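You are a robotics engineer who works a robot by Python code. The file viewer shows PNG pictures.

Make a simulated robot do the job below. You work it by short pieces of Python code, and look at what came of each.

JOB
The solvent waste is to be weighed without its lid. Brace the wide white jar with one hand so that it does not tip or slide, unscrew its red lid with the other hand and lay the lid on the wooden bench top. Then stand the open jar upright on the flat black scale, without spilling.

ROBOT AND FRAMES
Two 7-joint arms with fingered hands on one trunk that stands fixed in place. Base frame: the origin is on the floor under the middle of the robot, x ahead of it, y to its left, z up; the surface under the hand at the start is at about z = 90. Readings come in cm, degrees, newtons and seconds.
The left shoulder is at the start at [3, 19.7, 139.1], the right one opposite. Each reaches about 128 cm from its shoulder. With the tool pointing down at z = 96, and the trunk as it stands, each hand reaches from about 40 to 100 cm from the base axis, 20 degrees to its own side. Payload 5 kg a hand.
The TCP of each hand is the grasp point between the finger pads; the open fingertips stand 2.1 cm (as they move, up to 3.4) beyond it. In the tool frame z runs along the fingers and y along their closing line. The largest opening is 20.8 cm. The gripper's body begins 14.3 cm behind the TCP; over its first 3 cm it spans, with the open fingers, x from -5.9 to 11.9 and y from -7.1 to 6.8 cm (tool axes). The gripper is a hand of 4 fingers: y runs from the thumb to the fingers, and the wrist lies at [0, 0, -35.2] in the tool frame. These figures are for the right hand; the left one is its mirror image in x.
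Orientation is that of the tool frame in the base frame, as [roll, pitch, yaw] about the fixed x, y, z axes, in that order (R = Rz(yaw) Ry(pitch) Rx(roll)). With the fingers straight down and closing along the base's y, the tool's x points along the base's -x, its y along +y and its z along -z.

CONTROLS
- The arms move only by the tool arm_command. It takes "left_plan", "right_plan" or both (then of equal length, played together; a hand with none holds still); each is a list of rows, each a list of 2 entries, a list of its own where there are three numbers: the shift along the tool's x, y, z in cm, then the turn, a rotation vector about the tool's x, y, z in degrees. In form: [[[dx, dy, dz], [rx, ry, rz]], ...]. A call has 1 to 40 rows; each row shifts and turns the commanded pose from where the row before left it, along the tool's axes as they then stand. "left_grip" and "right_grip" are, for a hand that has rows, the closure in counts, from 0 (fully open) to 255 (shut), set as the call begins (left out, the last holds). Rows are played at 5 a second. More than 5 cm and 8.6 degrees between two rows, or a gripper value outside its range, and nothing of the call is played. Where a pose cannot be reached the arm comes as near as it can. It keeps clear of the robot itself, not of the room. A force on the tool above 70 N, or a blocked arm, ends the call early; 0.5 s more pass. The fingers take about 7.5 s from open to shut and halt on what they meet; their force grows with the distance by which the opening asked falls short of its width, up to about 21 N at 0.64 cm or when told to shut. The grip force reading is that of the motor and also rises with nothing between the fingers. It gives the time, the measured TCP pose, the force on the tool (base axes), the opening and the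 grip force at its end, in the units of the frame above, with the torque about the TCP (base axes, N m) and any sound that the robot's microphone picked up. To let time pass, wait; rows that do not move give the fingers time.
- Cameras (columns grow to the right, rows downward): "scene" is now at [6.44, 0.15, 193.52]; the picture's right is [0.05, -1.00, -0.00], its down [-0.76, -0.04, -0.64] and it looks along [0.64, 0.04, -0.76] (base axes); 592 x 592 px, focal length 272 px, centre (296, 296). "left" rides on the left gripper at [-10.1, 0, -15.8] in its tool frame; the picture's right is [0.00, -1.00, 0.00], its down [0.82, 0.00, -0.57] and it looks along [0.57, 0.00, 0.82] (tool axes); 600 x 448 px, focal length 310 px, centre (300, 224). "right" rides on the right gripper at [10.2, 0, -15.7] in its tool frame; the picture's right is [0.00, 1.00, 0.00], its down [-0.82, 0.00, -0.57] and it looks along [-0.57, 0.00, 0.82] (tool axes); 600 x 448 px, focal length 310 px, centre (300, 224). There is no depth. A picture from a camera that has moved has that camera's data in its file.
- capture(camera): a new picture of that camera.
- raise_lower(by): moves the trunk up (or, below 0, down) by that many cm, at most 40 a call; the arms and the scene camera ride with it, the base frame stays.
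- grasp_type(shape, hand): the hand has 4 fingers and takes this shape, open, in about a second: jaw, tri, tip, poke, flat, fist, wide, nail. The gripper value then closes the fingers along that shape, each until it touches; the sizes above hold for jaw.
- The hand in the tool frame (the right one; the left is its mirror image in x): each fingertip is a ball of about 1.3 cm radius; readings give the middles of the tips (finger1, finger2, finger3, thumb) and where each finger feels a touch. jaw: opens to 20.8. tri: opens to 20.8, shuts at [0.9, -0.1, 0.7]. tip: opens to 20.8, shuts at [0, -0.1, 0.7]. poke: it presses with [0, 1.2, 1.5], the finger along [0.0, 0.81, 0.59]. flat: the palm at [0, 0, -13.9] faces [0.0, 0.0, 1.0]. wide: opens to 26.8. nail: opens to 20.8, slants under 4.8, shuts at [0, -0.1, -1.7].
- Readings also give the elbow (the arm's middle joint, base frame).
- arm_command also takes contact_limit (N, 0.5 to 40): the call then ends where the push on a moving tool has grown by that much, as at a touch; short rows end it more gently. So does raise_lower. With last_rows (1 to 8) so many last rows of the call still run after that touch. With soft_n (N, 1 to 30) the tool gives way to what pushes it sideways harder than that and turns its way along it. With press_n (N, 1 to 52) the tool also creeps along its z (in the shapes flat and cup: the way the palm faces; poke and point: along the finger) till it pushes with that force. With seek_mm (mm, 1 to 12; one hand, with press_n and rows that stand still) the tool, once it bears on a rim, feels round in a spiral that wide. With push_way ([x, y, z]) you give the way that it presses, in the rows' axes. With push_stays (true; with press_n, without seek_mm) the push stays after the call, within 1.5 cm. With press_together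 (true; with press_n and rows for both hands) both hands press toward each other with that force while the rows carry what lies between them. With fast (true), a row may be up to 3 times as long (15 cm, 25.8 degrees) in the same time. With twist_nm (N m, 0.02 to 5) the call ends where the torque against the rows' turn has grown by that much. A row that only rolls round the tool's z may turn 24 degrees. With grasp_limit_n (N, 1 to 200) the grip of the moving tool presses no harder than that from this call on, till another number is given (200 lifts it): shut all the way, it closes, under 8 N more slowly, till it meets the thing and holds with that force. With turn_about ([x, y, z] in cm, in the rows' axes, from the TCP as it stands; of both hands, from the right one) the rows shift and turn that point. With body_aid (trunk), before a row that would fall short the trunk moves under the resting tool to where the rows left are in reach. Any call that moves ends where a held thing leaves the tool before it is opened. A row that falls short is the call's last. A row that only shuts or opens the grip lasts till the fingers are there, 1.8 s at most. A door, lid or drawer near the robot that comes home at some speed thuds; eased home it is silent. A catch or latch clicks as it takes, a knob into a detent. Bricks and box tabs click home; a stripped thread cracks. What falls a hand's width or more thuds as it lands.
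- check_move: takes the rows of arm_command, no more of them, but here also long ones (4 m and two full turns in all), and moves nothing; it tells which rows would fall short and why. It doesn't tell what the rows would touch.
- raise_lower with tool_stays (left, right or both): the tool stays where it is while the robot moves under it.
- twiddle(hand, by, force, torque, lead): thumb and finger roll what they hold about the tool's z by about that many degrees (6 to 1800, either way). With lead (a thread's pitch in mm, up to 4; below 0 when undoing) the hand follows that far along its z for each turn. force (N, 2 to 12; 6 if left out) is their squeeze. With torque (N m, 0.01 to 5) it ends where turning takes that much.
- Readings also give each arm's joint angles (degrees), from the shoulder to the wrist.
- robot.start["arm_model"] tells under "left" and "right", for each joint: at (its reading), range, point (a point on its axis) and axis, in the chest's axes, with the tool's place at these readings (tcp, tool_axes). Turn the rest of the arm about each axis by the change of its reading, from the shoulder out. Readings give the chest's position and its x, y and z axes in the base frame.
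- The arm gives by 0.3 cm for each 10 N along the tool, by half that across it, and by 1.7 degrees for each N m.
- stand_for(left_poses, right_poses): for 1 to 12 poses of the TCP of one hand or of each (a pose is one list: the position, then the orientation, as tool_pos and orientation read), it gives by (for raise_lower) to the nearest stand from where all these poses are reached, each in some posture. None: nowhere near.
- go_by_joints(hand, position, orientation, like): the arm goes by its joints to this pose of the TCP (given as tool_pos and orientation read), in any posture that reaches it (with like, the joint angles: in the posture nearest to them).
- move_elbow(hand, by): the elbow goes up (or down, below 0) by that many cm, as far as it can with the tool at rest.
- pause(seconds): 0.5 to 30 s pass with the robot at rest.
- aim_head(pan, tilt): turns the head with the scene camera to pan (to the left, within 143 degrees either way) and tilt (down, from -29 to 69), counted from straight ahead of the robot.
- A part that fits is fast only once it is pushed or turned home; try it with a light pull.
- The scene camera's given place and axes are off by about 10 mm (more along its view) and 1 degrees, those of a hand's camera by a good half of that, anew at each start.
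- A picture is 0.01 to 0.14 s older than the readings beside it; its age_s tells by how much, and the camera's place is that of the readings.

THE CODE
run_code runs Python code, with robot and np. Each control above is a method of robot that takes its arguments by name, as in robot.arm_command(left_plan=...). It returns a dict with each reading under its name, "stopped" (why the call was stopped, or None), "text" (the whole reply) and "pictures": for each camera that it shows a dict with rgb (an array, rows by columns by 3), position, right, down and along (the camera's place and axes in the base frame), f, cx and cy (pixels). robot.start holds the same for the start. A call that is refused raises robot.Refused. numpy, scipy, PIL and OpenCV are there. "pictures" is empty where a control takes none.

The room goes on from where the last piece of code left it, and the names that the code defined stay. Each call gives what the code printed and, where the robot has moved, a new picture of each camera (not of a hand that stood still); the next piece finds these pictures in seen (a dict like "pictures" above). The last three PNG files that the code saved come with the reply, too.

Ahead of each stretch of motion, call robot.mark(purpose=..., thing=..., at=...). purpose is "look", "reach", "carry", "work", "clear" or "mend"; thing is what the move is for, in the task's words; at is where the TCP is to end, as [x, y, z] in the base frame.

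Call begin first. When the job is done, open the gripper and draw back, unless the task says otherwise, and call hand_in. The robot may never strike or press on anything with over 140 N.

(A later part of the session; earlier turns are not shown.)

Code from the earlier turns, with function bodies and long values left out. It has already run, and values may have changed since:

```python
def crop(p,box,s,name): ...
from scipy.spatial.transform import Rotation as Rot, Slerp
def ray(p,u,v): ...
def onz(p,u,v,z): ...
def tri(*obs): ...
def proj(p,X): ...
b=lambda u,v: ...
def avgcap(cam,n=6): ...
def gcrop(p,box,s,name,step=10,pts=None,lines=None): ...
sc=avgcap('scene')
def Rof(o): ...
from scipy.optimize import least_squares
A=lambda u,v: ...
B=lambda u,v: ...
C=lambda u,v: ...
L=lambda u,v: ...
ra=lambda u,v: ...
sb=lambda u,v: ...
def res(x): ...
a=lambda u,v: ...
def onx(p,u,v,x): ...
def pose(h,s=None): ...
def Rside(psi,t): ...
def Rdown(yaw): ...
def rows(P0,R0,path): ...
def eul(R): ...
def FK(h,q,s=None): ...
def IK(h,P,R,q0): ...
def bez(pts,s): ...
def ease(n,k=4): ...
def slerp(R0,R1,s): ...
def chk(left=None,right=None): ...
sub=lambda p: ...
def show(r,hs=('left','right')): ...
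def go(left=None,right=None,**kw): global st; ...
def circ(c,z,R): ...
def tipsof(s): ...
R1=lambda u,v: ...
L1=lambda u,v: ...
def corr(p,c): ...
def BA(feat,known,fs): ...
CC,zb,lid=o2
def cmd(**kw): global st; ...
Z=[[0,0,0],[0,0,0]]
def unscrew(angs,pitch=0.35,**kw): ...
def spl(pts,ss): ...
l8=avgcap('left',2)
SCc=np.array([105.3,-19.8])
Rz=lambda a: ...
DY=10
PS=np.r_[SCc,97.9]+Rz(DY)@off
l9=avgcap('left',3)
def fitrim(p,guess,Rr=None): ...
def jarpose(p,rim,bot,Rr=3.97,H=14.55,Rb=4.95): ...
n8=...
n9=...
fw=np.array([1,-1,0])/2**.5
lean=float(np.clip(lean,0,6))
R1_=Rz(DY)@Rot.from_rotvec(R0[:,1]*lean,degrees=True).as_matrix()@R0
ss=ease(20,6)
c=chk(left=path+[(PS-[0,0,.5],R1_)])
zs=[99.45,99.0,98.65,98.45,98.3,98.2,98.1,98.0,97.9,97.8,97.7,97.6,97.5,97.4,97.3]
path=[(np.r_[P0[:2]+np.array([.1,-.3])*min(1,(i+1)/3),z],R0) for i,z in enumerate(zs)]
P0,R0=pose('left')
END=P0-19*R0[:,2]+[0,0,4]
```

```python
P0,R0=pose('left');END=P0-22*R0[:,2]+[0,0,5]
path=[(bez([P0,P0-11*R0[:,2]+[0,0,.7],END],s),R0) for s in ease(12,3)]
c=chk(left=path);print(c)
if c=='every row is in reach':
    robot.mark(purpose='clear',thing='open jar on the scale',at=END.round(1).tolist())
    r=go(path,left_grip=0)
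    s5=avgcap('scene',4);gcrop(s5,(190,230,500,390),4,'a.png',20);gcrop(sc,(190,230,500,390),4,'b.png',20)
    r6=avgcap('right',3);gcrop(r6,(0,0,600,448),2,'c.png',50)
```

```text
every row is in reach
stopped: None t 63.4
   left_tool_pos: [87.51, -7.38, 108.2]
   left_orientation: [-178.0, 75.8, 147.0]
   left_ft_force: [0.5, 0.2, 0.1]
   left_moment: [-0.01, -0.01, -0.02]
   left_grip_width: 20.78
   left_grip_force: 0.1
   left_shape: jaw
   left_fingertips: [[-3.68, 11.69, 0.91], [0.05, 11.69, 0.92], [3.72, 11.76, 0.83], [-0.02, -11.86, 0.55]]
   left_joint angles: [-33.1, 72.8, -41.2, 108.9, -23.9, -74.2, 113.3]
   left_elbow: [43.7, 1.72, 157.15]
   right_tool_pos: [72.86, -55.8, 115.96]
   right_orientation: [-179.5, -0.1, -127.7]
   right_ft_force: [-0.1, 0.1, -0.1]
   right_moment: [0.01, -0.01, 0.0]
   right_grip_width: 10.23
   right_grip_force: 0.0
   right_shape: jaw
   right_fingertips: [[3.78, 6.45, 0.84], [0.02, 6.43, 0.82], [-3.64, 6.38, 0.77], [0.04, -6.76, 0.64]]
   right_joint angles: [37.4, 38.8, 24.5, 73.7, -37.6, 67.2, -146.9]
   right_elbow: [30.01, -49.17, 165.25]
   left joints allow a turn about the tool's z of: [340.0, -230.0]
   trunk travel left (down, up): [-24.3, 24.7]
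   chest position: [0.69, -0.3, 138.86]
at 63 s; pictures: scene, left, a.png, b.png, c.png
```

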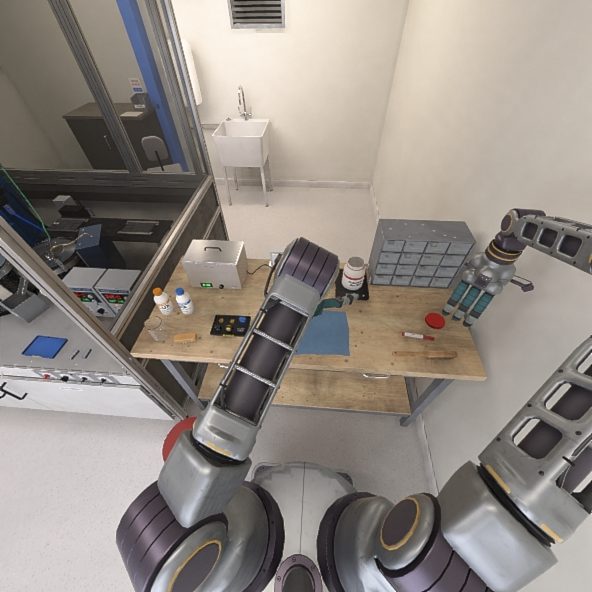

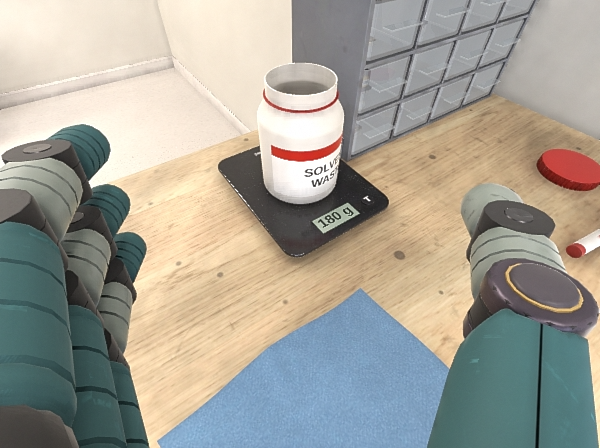

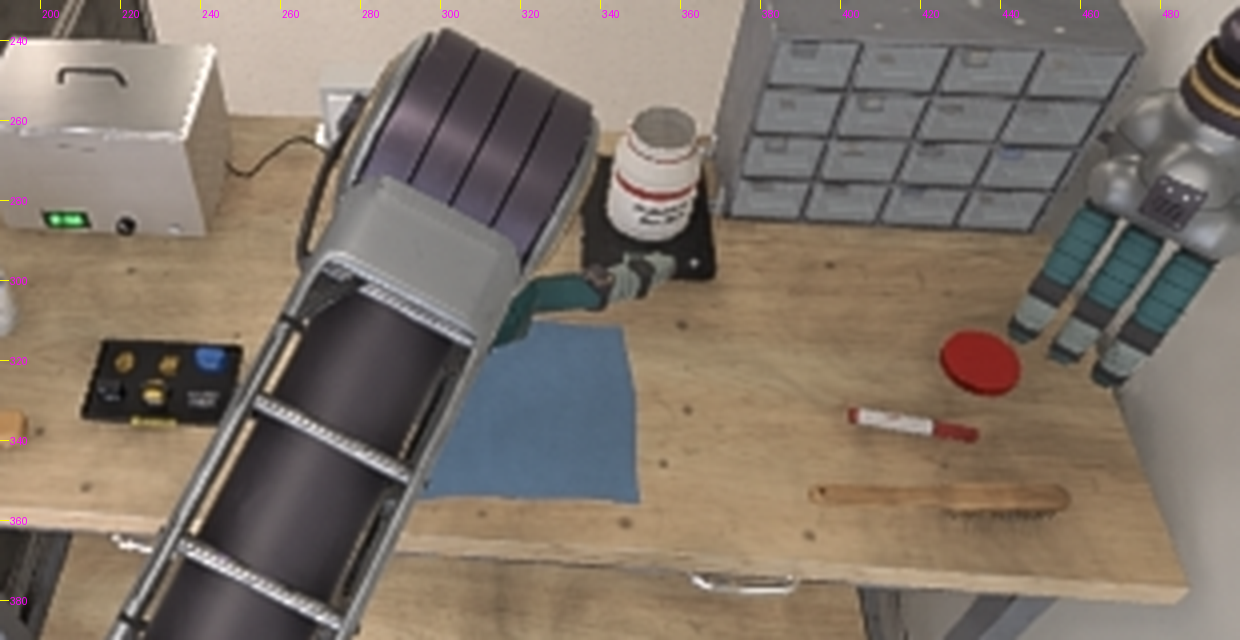

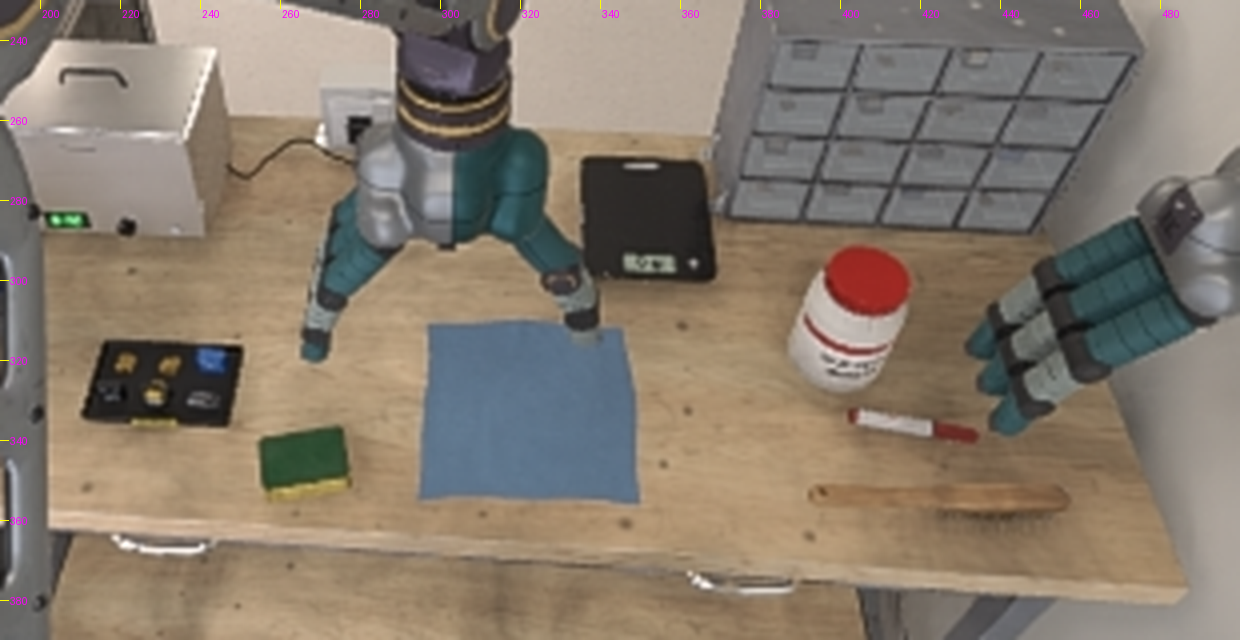

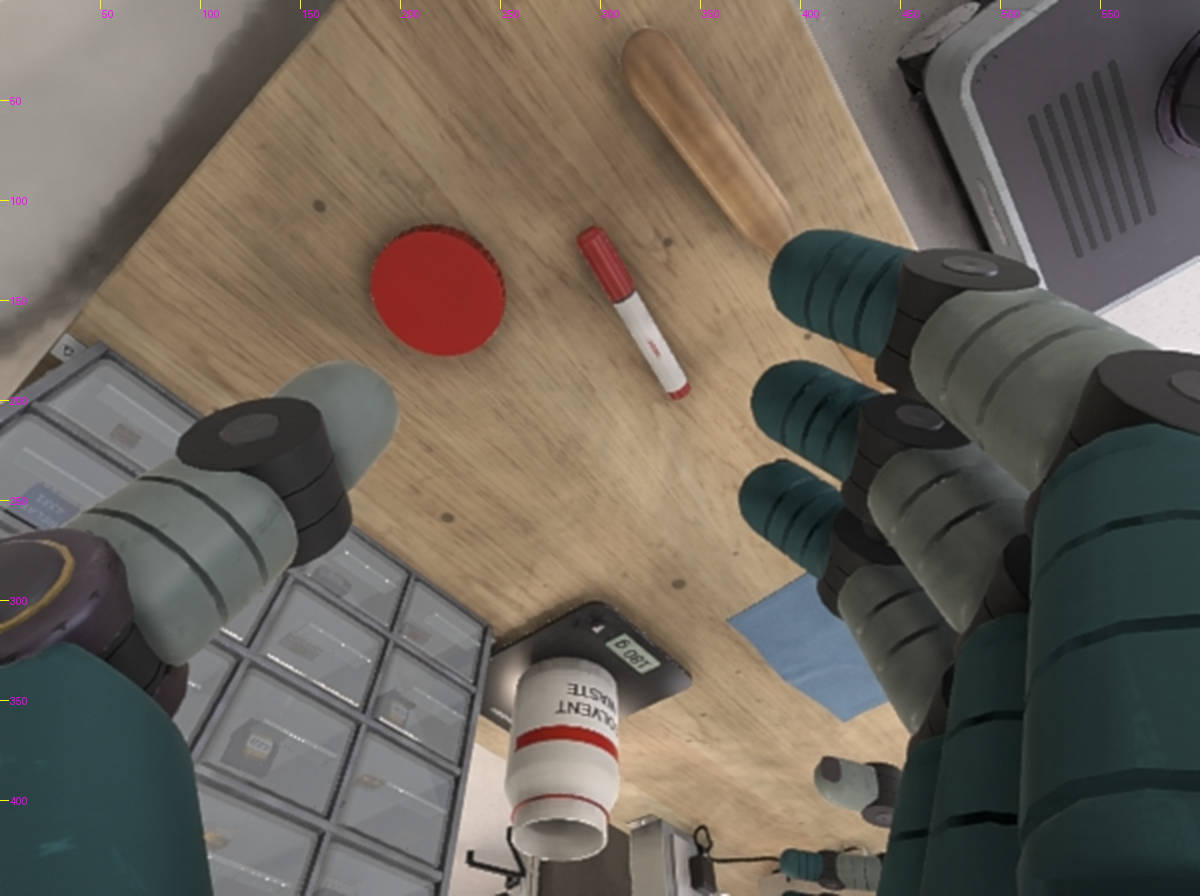

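Request:
hand_in()

```text
Handed in.
```

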